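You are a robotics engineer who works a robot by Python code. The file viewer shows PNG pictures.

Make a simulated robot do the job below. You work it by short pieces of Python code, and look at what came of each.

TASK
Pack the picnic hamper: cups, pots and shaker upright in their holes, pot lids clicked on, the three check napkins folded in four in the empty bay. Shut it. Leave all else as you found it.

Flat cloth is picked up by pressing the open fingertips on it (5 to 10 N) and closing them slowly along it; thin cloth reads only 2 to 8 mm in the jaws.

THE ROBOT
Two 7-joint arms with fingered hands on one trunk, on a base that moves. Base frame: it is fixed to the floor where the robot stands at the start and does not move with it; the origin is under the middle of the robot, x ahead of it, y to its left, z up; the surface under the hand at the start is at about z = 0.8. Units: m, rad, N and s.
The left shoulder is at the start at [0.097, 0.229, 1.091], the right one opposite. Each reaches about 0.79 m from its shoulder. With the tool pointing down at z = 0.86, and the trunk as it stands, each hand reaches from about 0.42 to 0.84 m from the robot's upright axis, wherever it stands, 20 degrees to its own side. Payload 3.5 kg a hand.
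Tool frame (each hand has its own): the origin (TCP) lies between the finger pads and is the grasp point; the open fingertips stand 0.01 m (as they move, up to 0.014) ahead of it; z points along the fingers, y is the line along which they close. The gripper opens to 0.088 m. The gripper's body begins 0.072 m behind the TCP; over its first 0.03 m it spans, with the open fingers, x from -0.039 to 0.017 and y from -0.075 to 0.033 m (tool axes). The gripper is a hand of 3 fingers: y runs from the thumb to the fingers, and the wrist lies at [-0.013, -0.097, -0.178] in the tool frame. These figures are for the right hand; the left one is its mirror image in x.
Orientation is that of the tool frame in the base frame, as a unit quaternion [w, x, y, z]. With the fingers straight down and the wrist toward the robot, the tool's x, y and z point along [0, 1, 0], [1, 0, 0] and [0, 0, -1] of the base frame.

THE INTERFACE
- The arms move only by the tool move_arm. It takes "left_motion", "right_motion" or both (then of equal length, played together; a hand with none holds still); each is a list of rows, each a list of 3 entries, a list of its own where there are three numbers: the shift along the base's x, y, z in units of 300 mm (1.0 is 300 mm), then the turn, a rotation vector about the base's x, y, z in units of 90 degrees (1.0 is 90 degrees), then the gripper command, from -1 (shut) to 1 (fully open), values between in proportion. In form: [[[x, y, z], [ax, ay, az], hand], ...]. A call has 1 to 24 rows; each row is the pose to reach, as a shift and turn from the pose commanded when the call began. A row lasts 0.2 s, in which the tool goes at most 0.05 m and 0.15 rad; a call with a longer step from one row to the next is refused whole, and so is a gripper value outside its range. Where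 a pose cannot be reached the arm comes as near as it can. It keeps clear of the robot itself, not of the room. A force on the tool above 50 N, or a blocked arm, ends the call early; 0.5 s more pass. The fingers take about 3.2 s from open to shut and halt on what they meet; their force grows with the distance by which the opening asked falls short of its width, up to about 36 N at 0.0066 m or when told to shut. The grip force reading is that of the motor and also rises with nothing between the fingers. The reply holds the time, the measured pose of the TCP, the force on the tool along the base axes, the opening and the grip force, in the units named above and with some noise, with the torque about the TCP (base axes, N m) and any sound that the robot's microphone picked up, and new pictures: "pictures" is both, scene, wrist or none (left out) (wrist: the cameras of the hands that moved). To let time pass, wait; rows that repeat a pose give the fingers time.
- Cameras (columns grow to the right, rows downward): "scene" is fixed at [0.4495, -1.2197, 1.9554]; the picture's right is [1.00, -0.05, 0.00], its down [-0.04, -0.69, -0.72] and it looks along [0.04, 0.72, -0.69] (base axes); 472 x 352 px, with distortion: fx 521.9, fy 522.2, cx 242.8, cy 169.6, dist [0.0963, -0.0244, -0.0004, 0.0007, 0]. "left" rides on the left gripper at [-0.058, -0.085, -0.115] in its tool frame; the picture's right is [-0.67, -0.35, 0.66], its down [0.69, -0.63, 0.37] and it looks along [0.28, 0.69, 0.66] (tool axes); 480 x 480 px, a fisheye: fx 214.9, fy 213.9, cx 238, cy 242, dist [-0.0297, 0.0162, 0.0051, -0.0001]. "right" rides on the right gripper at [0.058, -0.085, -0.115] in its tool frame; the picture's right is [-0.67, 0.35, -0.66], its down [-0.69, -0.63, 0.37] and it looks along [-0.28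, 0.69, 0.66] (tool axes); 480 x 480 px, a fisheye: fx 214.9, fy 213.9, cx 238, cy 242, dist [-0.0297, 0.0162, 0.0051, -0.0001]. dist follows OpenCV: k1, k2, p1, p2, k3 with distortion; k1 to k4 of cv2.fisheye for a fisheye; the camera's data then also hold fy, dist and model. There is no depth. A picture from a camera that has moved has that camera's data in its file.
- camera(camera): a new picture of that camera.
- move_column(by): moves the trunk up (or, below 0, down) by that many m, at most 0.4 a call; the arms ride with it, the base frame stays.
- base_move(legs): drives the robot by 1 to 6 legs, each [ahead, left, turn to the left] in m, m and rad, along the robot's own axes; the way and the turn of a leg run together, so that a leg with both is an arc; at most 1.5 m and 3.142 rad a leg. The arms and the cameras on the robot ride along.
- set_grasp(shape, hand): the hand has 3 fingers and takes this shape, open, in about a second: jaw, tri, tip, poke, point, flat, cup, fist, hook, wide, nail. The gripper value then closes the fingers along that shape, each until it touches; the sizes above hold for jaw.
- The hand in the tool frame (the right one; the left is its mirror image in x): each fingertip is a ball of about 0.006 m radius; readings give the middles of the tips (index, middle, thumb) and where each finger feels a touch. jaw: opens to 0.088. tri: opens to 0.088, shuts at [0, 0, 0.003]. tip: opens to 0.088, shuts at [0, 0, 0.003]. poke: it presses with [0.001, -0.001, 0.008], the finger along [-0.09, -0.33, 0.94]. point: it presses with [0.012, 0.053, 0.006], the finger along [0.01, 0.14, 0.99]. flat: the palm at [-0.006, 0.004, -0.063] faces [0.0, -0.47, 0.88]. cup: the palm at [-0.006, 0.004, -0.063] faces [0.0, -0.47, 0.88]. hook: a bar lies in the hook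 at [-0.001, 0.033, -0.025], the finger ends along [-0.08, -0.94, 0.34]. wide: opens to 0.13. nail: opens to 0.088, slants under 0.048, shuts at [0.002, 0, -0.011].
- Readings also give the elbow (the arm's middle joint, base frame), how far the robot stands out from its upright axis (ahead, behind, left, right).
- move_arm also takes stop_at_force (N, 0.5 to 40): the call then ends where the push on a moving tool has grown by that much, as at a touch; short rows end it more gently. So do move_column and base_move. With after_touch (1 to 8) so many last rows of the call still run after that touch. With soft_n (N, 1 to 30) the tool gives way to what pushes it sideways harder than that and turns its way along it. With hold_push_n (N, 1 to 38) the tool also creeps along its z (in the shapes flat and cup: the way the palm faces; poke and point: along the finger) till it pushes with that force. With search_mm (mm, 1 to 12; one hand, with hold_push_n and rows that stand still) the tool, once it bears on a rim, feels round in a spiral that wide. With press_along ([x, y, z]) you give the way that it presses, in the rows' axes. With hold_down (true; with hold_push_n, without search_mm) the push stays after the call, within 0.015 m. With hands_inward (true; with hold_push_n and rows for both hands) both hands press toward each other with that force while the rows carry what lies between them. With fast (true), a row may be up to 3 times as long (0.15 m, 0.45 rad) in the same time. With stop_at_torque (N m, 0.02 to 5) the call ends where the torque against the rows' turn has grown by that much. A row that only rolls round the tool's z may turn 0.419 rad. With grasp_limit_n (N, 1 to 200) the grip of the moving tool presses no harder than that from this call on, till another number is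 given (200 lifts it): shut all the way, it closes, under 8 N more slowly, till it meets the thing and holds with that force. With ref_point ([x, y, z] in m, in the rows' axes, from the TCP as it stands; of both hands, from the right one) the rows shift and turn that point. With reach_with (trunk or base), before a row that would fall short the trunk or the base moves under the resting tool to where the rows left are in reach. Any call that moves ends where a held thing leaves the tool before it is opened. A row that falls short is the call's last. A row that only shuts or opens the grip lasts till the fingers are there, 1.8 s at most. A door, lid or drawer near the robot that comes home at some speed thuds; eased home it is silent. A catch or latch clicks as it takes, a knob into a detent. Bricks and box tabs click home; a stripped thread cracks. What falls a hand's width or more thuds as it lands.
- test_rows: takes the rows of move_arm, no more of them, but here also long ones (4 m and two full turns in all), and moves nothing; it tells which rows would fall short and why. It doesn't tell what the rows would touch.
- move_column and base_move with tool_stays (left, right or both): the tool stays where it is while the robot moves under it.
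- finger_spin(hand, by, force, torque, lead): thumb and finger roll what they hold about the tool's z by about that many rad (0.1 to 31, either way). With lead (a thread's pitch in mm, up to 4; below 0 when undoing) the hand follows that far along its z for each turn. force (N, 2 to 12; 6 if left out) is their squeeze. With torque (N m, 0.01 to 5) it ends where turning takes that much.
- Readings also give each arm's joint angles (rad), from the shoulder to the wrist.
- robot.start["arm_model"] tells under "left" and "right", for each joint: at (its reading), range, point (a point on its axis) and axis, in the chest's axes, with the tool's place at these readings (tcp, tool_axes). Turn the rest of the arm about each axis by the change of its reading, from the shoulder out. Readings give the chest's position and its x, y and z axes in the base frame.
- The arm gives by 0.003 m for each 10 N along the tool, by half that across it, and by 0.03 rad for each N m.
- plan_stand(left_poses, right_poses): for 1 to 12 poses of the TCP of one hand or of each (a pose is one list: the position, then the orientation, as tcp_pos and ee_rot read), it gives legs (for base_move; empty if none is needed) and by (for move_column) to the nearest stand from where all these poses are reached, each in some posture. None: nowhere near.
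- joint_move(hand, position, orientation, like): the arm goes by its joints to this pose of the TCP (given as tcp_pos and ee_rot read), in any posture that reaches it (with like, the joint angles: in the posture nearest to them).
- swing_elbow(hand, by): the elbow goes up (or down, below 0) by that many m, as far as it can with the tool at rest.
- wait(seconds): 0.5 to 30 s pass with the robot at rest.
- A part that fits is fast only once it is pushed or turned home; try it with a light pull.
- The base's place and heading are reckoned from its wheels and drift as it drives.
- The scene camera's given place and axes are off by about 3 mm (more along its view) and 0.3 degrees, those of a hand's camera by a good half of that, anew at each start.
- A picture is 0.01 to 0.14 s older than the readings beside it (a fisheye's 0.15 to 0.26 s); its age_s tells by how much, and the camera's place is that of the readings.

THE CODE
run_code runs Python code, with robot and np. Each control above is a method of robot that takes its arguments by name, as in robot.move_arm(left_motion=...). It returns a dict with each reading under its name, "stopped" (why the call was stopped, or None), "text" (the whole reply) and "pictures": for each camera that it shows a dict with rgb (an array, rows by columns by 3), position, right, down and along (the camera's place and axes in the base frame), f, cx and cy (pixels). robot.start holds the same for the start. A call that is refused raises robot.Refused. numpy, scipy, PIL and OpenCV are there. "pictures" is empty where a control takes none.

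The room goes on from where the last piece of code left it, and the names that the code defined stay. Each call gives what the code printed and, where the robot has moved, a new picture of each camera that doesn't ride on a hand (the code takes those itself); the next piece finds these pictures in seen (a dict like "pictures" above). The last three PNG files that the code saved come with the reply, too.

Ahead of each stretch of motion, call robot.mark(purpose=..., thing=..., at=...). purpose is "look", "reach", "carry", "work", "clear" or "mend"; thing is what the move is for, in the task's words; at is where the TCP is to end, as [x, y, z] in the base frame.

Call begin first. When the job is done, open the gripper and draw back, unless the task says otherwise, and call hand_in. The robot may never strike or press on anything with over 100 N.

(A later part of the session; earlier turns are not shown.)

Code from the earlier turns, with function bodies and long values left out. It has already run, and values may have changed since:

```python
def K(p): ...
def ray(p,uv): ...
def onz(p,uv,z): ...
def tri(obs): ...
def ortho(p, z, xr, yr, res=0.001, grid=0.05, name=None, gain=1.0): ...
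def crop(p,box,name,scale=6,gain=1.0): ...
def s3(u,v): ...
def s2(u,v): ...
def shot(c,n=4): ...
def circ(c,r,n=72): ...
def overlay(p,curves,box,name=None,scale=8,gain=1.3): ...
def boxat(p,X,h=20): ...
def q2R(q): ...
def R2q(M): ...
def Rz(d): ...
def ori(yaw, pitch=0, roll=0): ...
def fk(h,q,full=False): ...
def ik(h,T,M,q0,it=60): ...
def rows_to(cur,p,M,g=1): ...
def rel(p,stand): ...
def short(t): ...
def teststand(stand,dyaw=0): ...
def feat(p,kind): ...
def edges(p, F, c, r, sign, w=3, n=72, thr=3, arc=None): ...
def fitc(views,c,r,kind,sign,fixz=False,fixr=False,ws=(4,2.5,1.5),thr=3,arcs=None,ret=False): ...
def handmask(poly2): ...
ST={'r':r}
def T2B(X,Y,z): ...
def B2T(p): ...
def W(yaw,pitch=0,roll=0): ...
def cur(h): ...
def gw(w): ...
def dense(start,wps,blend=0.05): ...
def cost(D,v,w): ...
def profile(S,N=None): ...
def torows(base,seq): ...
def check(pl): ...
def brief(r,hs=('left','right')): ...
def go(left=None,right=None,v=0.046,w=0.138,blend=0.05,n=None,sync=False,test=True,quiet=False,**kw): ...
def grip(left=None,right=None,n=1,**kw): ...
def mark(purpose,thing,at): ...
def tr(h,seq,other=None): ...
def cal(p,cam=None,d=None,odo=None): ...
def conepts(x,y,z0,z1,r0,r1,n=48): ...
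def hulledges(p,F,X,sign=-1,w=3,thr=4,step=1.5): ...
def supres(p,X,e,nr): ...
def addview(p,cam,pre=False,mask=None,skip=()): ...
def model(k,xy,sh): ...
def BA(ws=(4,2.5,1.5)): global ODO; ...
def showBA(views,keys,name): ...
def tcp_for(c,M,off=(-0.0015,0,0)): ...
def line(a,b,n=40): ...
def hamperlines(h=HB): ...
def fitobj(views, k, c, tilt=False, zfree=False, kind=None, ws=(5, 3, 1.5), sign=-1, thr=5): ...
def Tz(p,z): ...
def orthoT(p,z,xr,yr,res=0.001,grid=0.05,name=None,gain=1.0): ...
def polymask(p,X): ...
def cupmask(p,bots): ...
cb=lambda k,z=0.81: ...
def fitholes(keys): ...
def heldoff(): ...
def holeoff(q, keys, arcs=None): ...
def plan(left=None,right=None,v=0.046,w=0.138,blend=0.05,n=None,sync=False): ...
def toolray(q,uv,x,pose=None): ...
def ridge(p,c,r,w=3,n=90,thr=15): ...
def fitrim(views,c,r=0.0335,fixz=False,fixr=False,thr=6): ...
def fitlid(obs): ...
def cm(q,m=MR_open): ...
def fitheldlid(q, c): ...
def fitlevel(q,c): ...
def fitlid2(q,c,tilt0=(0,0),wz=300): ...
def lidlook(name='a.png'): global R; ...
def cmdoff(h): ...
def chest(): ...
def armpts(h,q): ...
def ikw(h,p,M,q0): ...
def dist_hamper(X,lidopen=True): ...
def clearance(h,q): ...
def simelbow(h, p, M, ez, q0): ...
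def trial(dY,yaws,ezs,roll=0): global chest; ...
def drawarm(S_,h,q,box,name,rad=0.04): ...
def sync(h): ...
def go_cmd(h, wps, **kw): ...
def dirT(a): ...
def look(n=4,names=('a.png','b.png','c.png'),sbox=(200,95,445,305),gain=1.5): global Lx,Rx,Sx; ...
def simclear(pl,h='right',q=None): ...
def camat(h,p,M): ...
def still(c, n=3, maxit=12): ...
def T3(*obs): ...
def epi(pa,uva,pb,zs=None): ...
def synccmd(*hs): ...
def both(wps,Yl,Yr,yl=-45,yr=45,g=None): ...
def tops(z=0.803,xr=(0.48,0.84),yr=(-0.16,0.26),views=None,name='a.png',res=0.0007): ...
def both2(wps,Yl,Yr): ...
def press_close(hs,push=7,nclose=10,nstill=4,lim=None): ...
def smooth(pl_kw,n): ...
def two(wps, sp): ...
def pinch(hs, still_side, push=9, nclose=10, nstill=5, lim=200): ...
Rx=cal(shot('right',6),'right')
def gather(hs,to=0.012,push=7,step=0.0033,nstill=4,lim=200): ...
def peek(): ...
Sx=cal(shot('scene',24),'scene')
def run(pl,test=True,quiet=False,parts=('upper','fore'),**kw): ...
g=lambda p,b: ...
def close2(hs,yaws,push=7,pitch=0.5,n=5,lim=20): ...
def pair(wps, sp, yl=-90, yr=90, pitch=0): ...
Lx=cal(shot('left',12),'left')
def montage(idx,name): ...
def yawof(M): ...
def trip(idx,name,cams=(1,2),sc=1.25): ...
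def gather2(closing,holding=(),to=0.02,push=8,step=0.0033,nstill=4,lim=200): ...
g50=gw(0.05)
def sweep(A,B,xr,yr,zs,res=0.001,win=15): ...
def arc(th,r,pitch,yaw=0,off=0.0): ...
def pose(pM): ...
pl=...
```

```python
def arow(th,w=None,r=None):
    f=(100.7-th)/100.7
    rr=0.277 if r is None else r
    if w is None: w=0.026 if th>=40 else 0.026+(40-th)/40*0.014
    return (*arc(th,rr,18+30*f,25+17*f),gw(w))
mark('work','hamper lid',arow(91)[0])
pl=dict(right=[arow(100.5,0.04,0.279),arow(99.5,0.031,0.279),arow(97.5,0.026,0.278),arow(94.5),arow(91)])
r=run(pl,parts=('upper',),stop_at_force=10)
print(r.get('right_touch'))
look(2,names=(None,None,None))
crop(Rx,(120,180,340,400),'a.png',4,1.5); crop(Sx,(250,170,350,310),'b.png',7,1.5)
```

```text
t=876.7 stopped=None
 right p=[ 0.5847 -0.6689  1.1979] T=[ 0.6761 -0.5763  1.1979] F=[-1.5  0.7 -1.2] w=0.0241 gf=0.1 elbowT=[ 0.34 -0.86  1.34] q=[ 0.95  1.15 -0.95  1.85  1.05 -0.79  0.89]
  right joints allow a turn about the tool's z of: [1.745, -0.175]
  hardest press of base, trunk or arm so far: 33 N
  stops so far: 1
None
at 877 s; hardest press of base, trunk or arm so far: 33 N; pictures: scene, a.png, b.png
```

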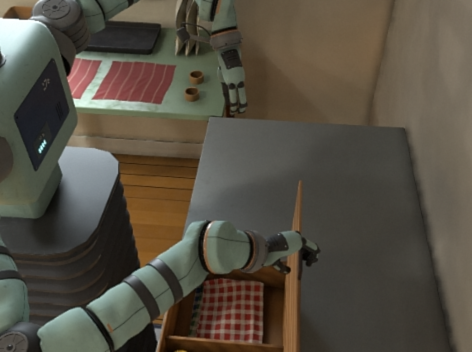

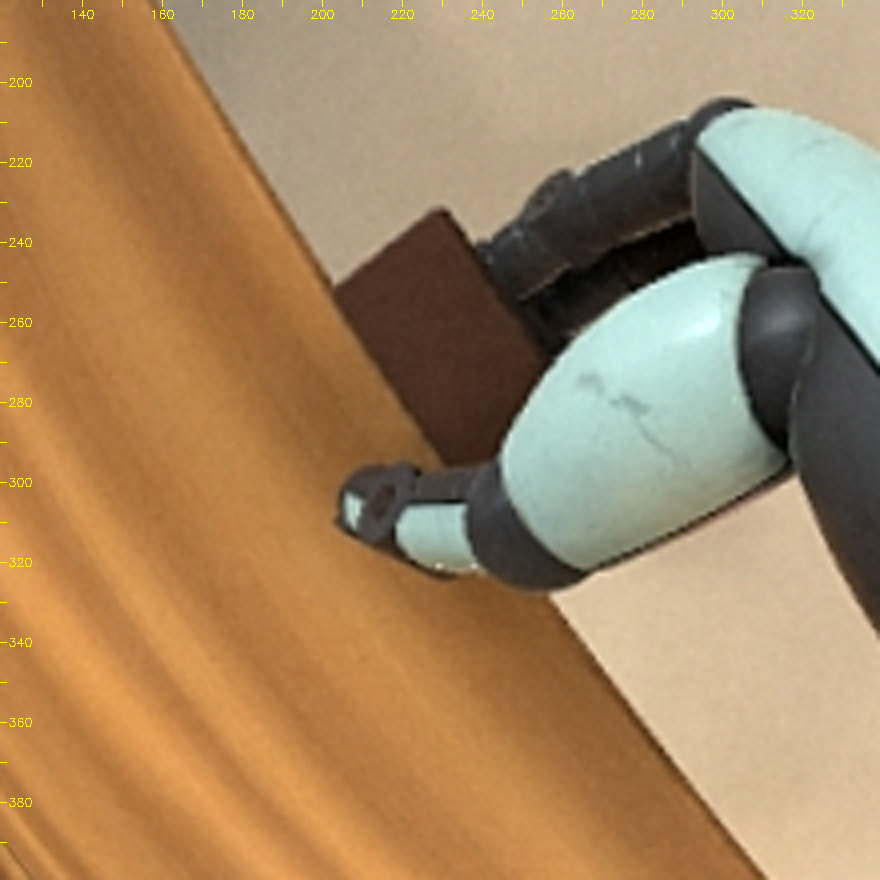

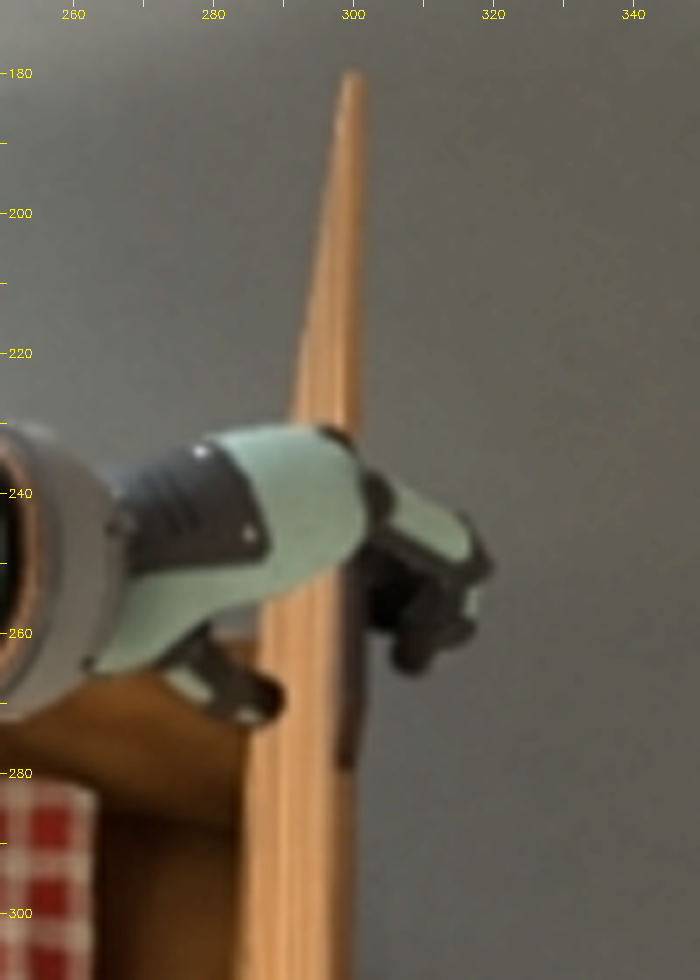

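```python
def arow2(th,w=None,r=None):
    p,M,g=arow(th,w,r); f=max(0,(91-th)/91)
    return (p+T2B(0,0.011*f,0),M,g)
ths=[88.5,85.5,82,78,73.5,68.5,63,57.5,52,46.5,41,36,31.5,27.5,24.5,22.5]
mark('work','hamper lid',arow2(22.5)[0])
r=run(dict(right=[arow2(t) for t in ths]),parts=('upper',))
print(r['text'][-900:])
look(2,names=(None,None,None))
crop(Rx,(120,180,340,400),'a.png',4,1.5); crop(Lx,(250,80,460,300),'b.png',4,1.3)
```

```text
t=880.4 stopped=None
 right p=[ 0.3282 -0.6223  1.0252] T=[ 0.4156 -0.5677  1.0252] F=[-2.8  1.1 -1.6] w=0.0318 gf=0.0 elbowT=[ 0.05 -0.85  1.18] q=[-0.4   0.88 -0.46  2.17 -0.37  0.03  0.87]
  right_touch: [-, -, [-0.0029, -0.0247, -0.0164]]
  right joints allow a turn about the tool's z of: [1.396, -3.491]
  hardest press of base, trunk or arm so far: 33 N
  stops so far: 1
0.396]
left_elbow: [0.342, 0.023, 1.455]
right_tcp_pos: [0.3282, -0.6223, 1.0252]
right_ee_rot: [0.176, 0.468, 0.81, 0.305]
right_wrist_force: [-2.8, 1.1, -1.6]
right_torque: [-0.11, -0.15, -0.04]
right_width: 0.0318
right_grip_force: 0.0
right_shape: jaw
right_fingertips: [[0.0054, 0.0215, 0.0034], [-0.009, 0.0225, 0.0033], [0.0004, -0.0233, 0.0031]]
right_touch: [-, -, [-0.0029, -0.0247, -0.0164]]
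right_joint angles: [-0.4, 0.88, -0.464, 2.173, -0.372, 0.028, 0.873]
right_elbow: [-0.077, -0.847, 1.183]
right joints allow a turn about the tool's z of: [1.396, -3.491]
trunk travel left (down, up): [-0.448, 0.006]
robot x, y, heading: [0.0615, -0.403, -0.131]
stands out: [0.45, 0.26, 0.52, 0.54]
chest position: [0.0294, -0.3969, 1.3724]
chest axes: [[0.9911, -0.1334, -0.001], [0.1334, 0.9911, 0.0002], [0.0009, -0.0003, 1.0]]
hardest press of base, trunk or arm so far: 33 N
stops so far: 1
at 880 s; hardest press of base, trunk or arm so far: 33 N; pictures: scene, a.png, b.png
```

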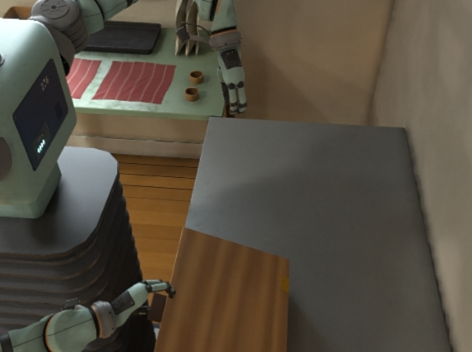

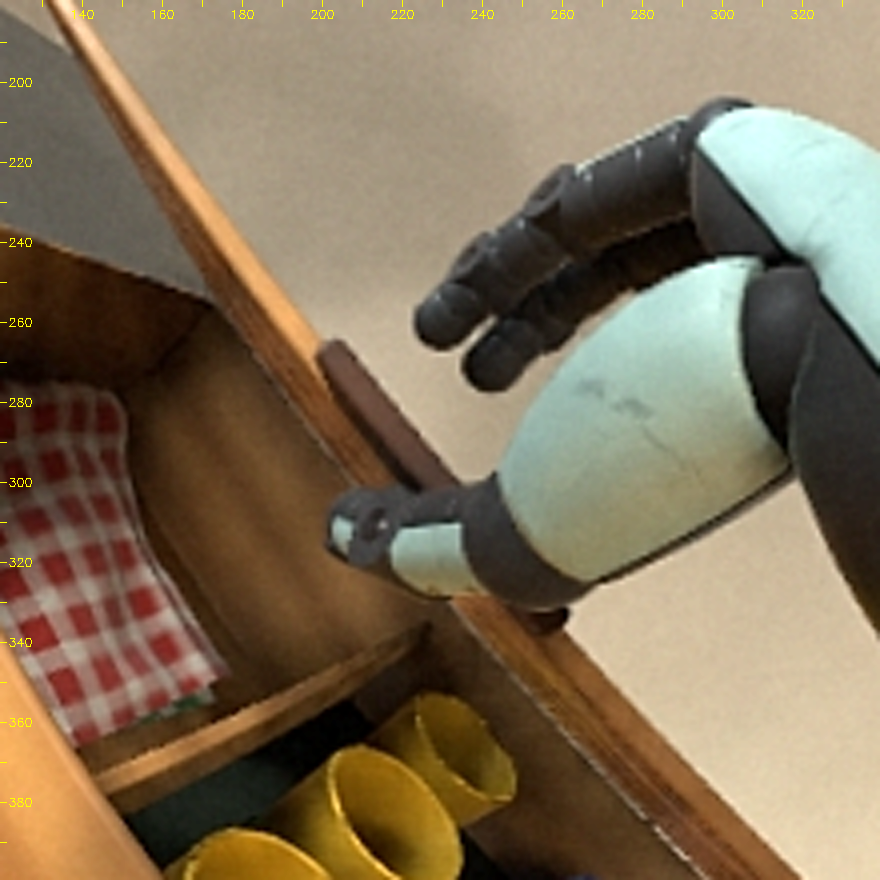

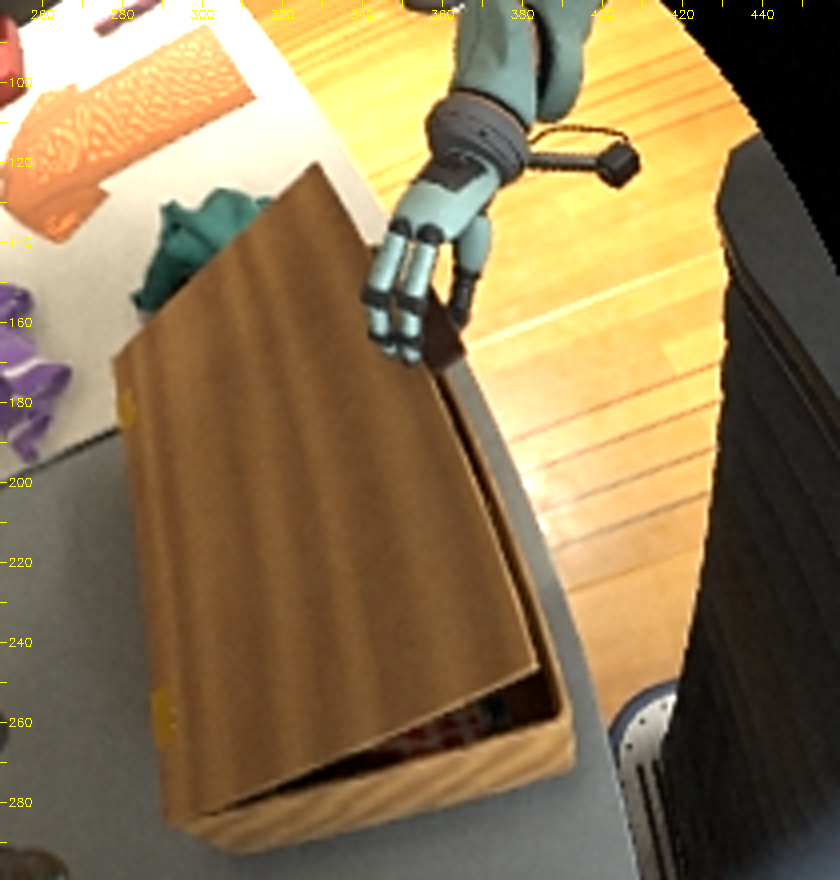

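```python
ths=[19.5,16,12.5,9.2,6.6,4.6,3.2,2.2,1.4,0.8,0.3,-0.1,-0.4]
mark('work','hamper lid',arow2(-0.4)[0])
r=run(dict(right=[arow2(t,r=0.278) for t in ths]),parts=('upper',))
print([l for l in r['text'].split('\n') if 'sound' in l or 'click' in l or 'thud' in l or 'touch' in l])
look(4,names=(None,None,None))
crop(Rx,(60,130,340,440),'a.png',4,1.5); crop(Lx,(250,80,460,310),'b.png',4,1.3); crop(Sx,(110,220,320,352),'c.png',6,1.5)
```

```text
t=883.4 stopped=None
 right p=[ 0.3081 -0.6166  0.9183] T=[ 0.3949 -0.565   0.9183] F=[-3.   1.1 -0.3] w=0.0392 gf=0.0 elbowT=[ 0.03 -0.77  1.13] q=[-0.42  0.56 -0.41  1.66 -0.61  0.66  0.51]
  right joints allow a turn about the tool's z of: [1.396, -2.967]
  heard: thud
  hardest press of base, trunk or arm so far: 33 N
  stops so far: 1
['heard: thud']
at 883 s; hardest press of base, trunk or arm so far: 33 N; pictures: scene, a.png, b.png, c.png
```

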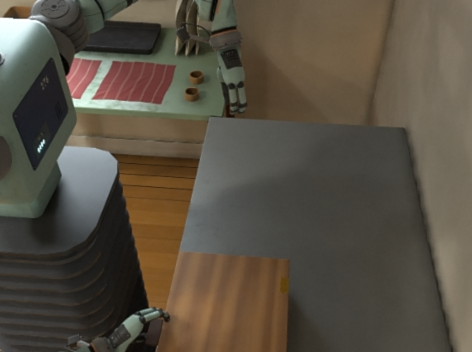

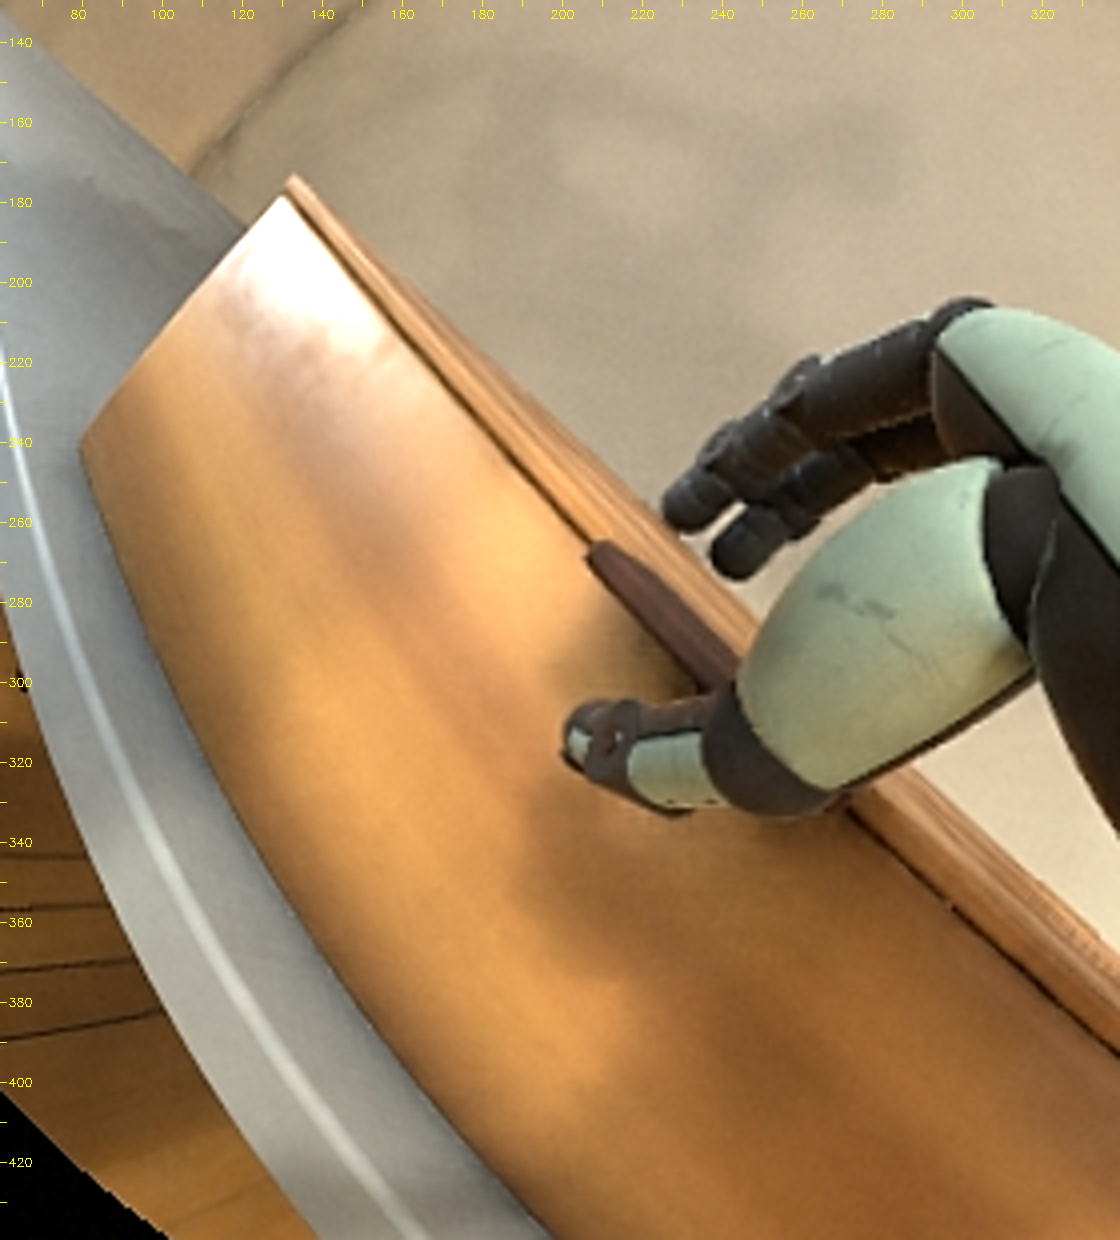

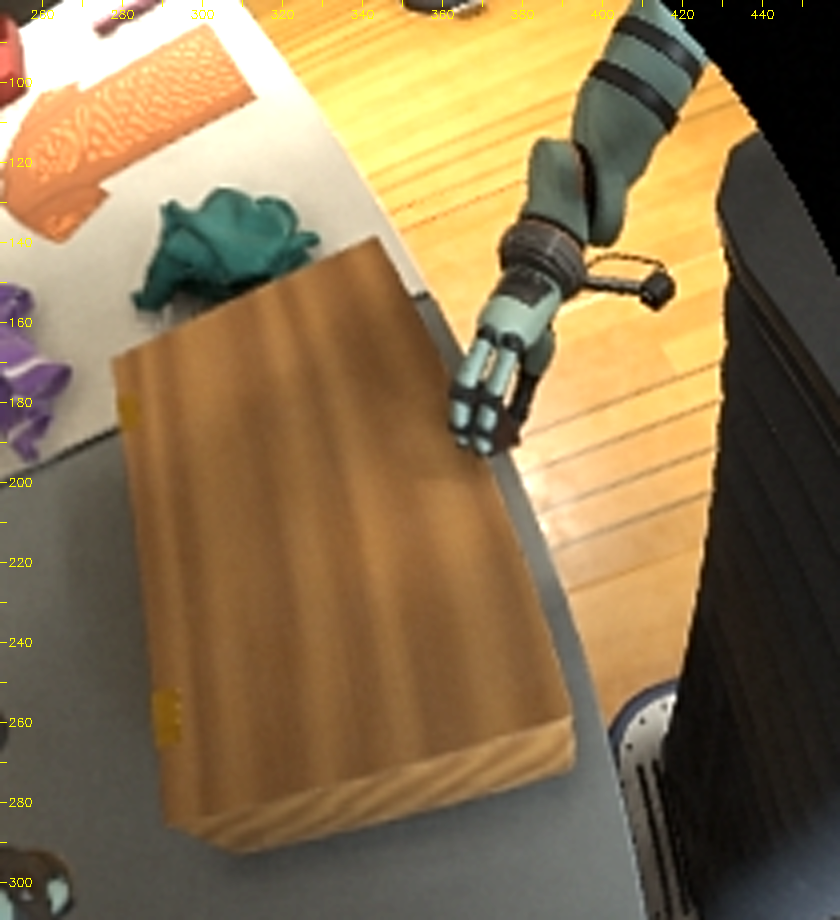

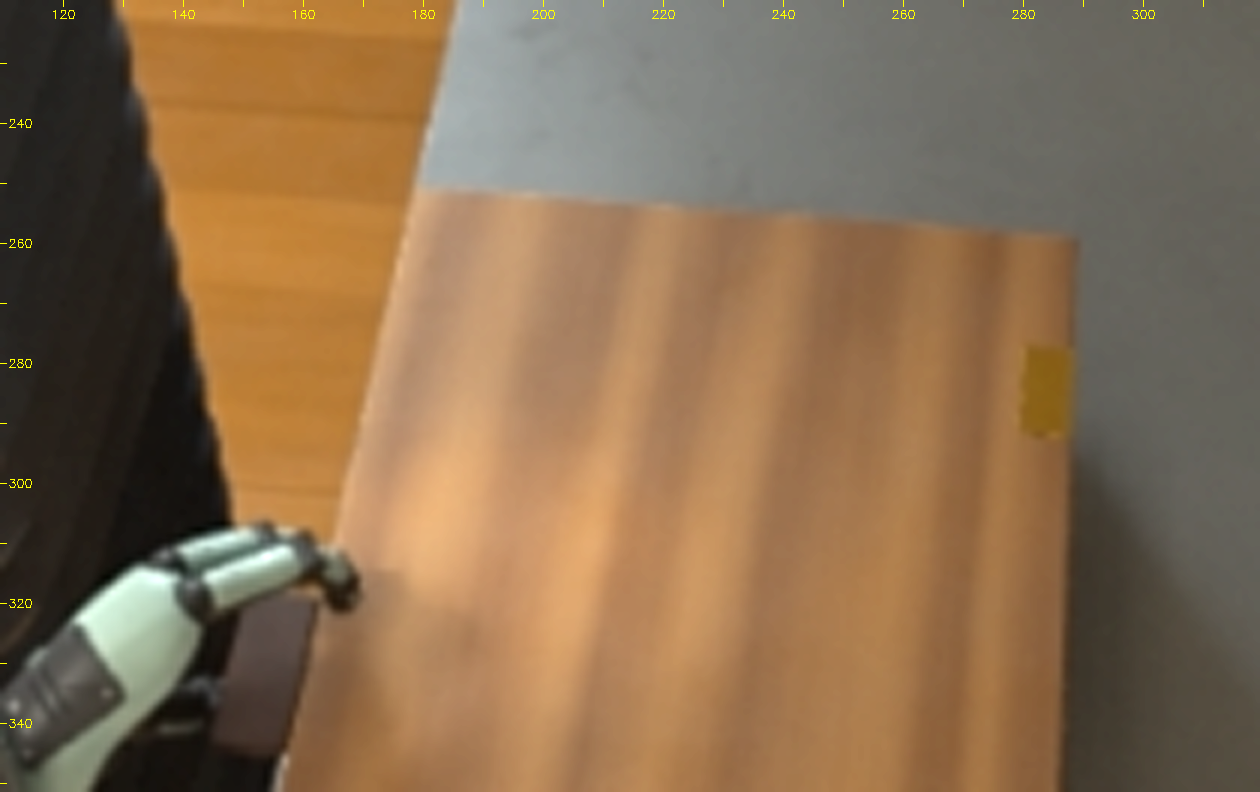

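```python
mark('clear','hamper lid',T2B(0.335,-0.70,1.06))
M=W(42,48)
R=[(T2B(0.388,-0.571,0.918),M,gw(0.046)),(T2B(0.372,-0.587,0.918),M,gw(0.052)),(T2B(0.352,-0.608,0.92),M,gw(0.058)),(T2B(0.336,-0.633,0.93),W(42,46),gw(0.064)),(T2B(0.328,-0.658,0.955),W(42,43),gw(0.07)),(T2B(0.328,-0.678,0.99),W(42,39),gw(0.076)),(T2B(0.331,-0.692,1.03),W(42,35),gw(0.082)),(T2B(0.335,-0.70,1.06),W(42,32),1.0)]
pL,ML=cur('left')
L=[(pL+T2B(-0.03*s,0.04*s,0),ML,min(1.0,gw(0.022)+(1-gw(0.022))*(i+1)/8)) for i,s in enumerate([0.05,0.15,0.3,0.5,0.7,0.85,0.95,1.0])]
r=run(dict(right=R,left=L),parts=('upper',))
r=robot.wait(seconds=1.0); ST['r']=r
print(r['left_width'],r['right_width'],[l for l in r['text'].split('\n') if 'heard' in l])
look(6,names=('a.png',None,None),sbox=(60,90,460,352))
crop(Rx,(0,0,480,480),'b.png',2,1.3); crop(Lx,(0,0,480,480),'c.png',2,1.2)
```

```text
t=885.5 stopped=None
 right p=[ 0.2284 -0.7409  1.0597] T=[ 0.3342 -0.6996  1.0597] F=[-2.3  0.8 -1. ] w=0.0878 gf=0.0 elbowT=[-0.01 -0.89  1.32] q=[-0.93  1.2   0.04  2.21 -0.37  0.43  0.88]
 left p=[ 0.4552 -0.2903  1.2949] T=[ 0.4927 -0.2207  1.2949] F=[ 1.6 -1.7  1.3] w=0.0829 gf=0.1 elbowT=[0.29 0.1  1.46] q=[ 1.42  1.44 -1.13  2.18  2.15 -1.12  0.31]
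  left joints allow a turn about the tool's z of: [1.047, -2.618]
  right joints allow a turn about the tool's z of: [1.047, -2.967]
  hardest press of base, trunk or arm so far: 33 N
  stops so far: 1
0.0829 0.0878 []
at 886 s; hardest press of base, trunk or arm so far: 33 N; pictures: scene, a.png, b.png, c.png
```

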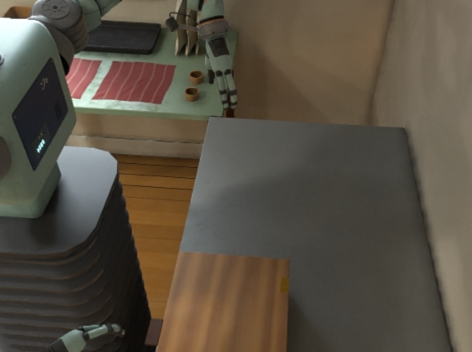

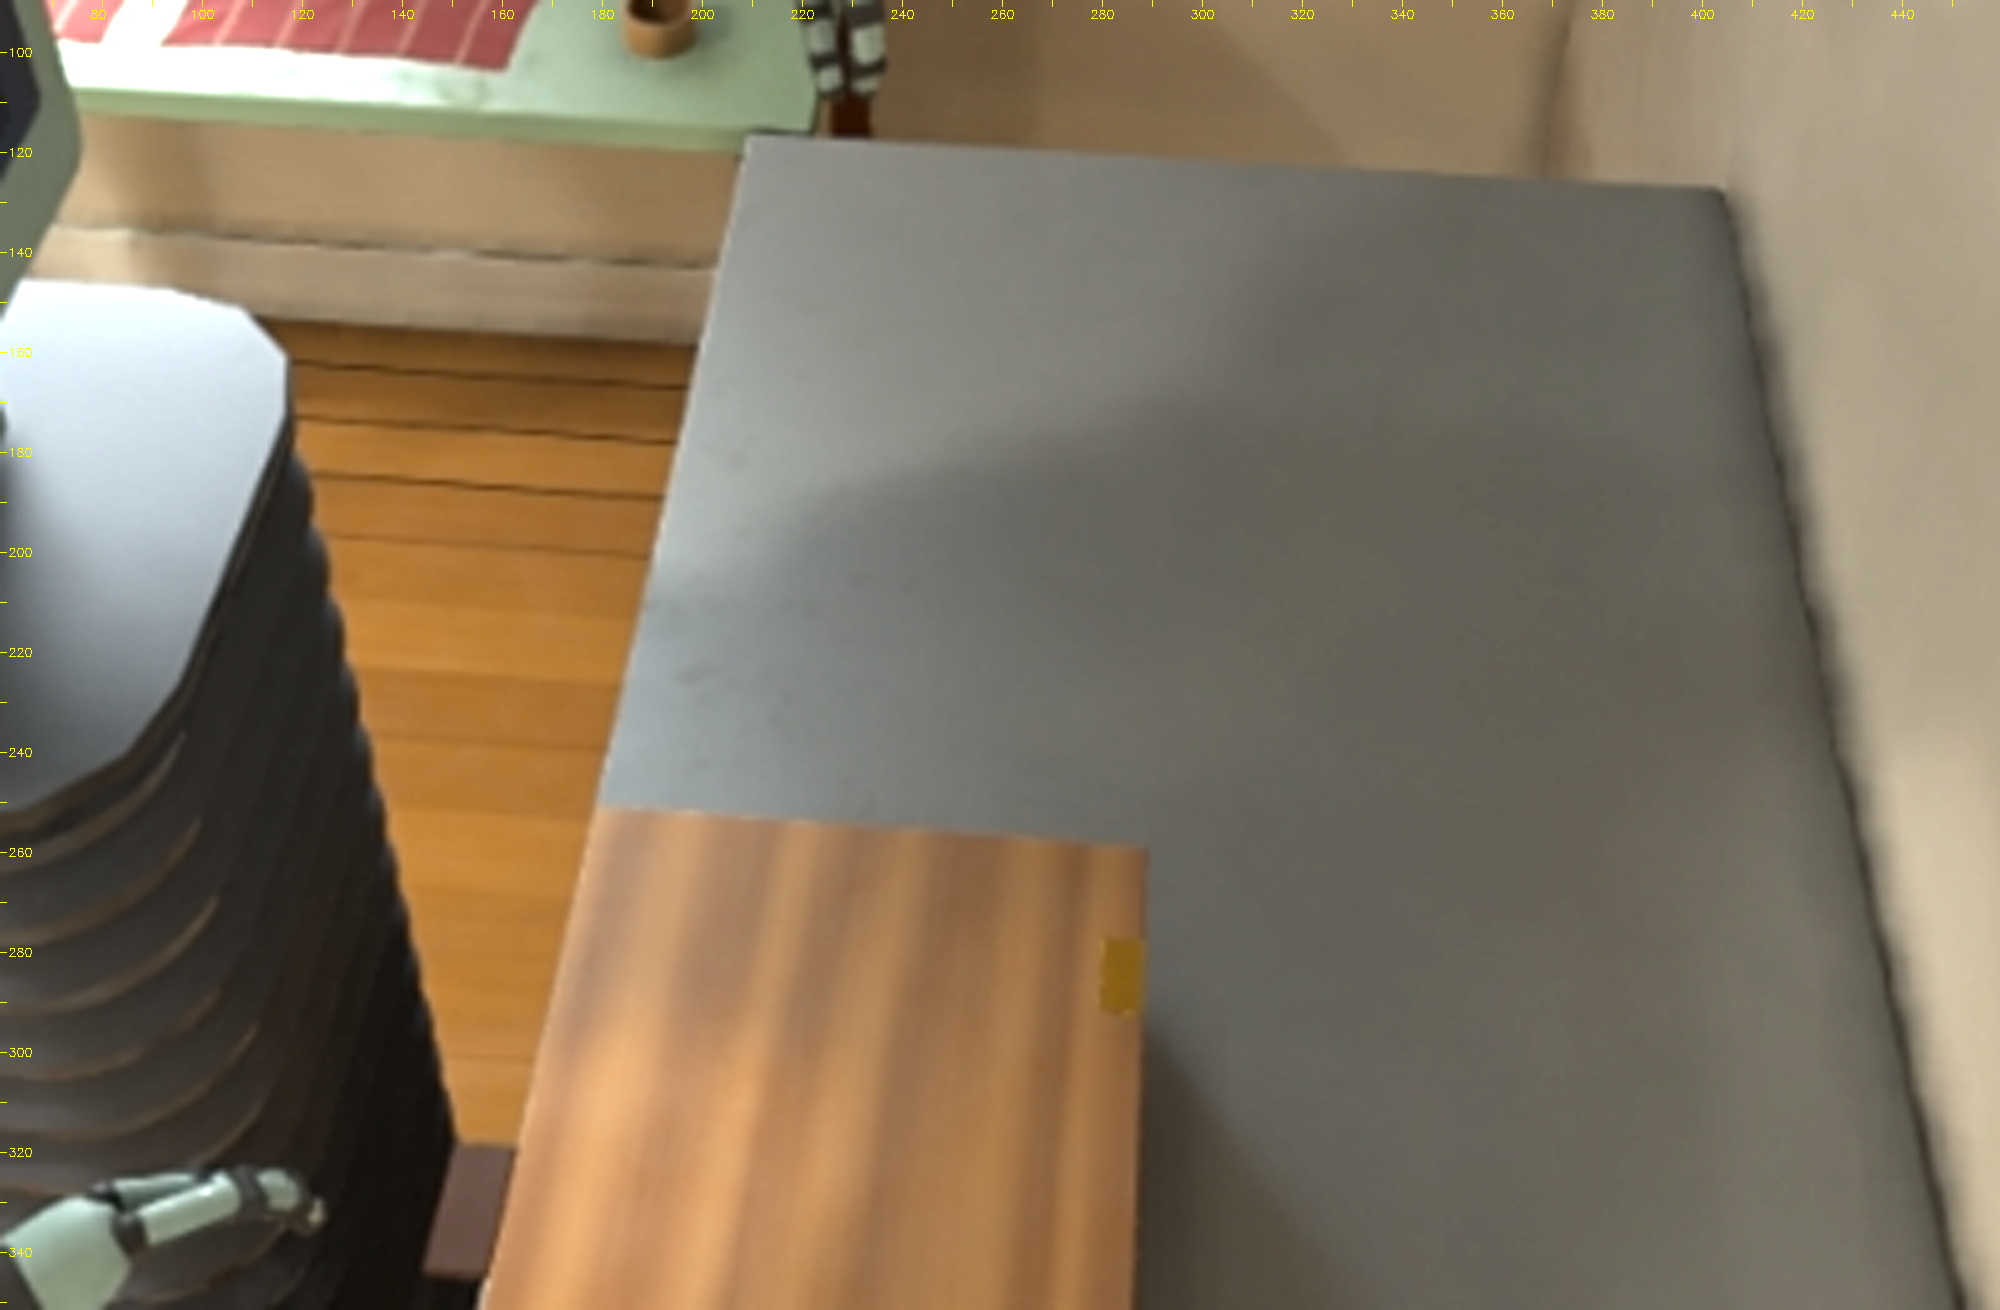

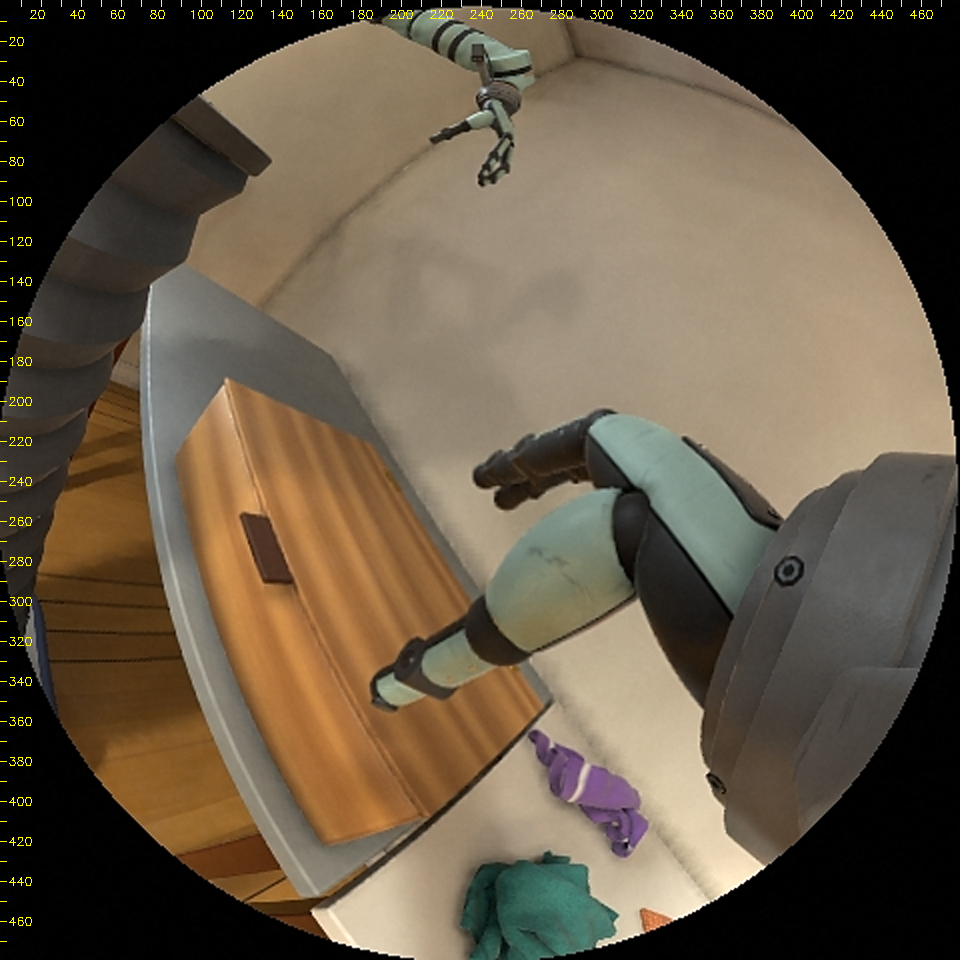

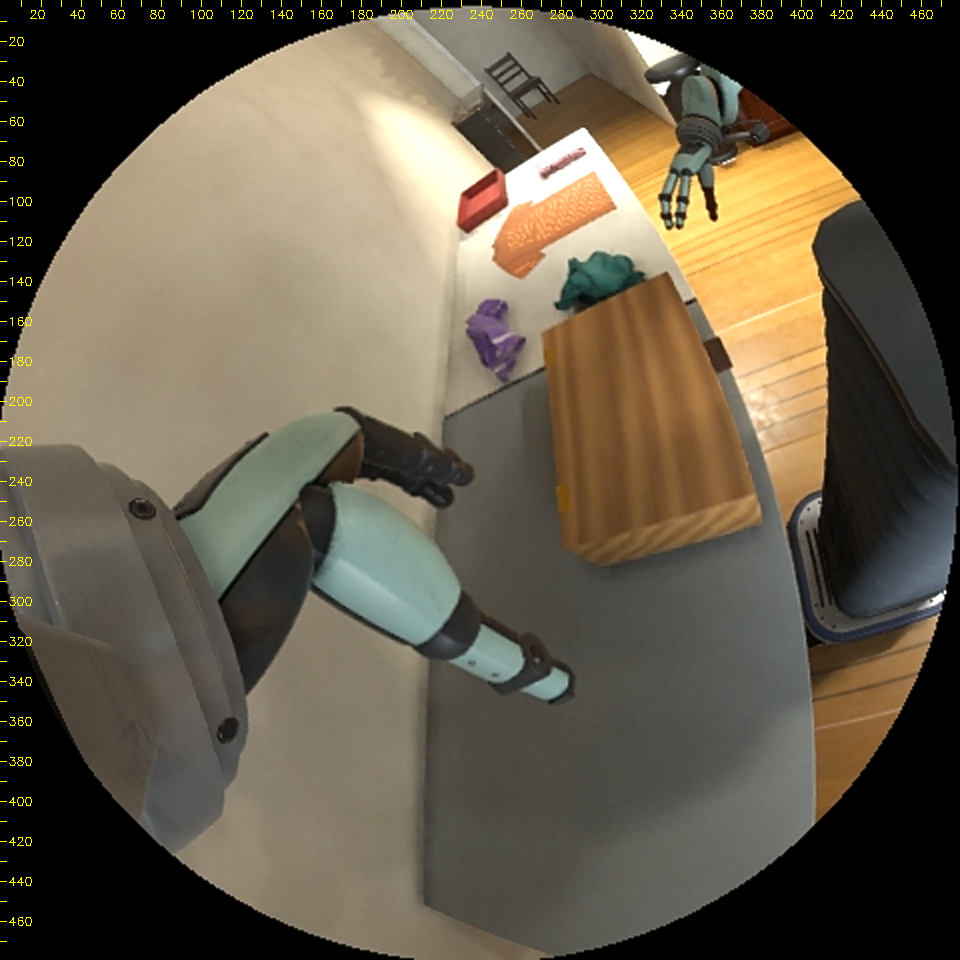

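Request:
hand_in()

```text
Handed in.
```

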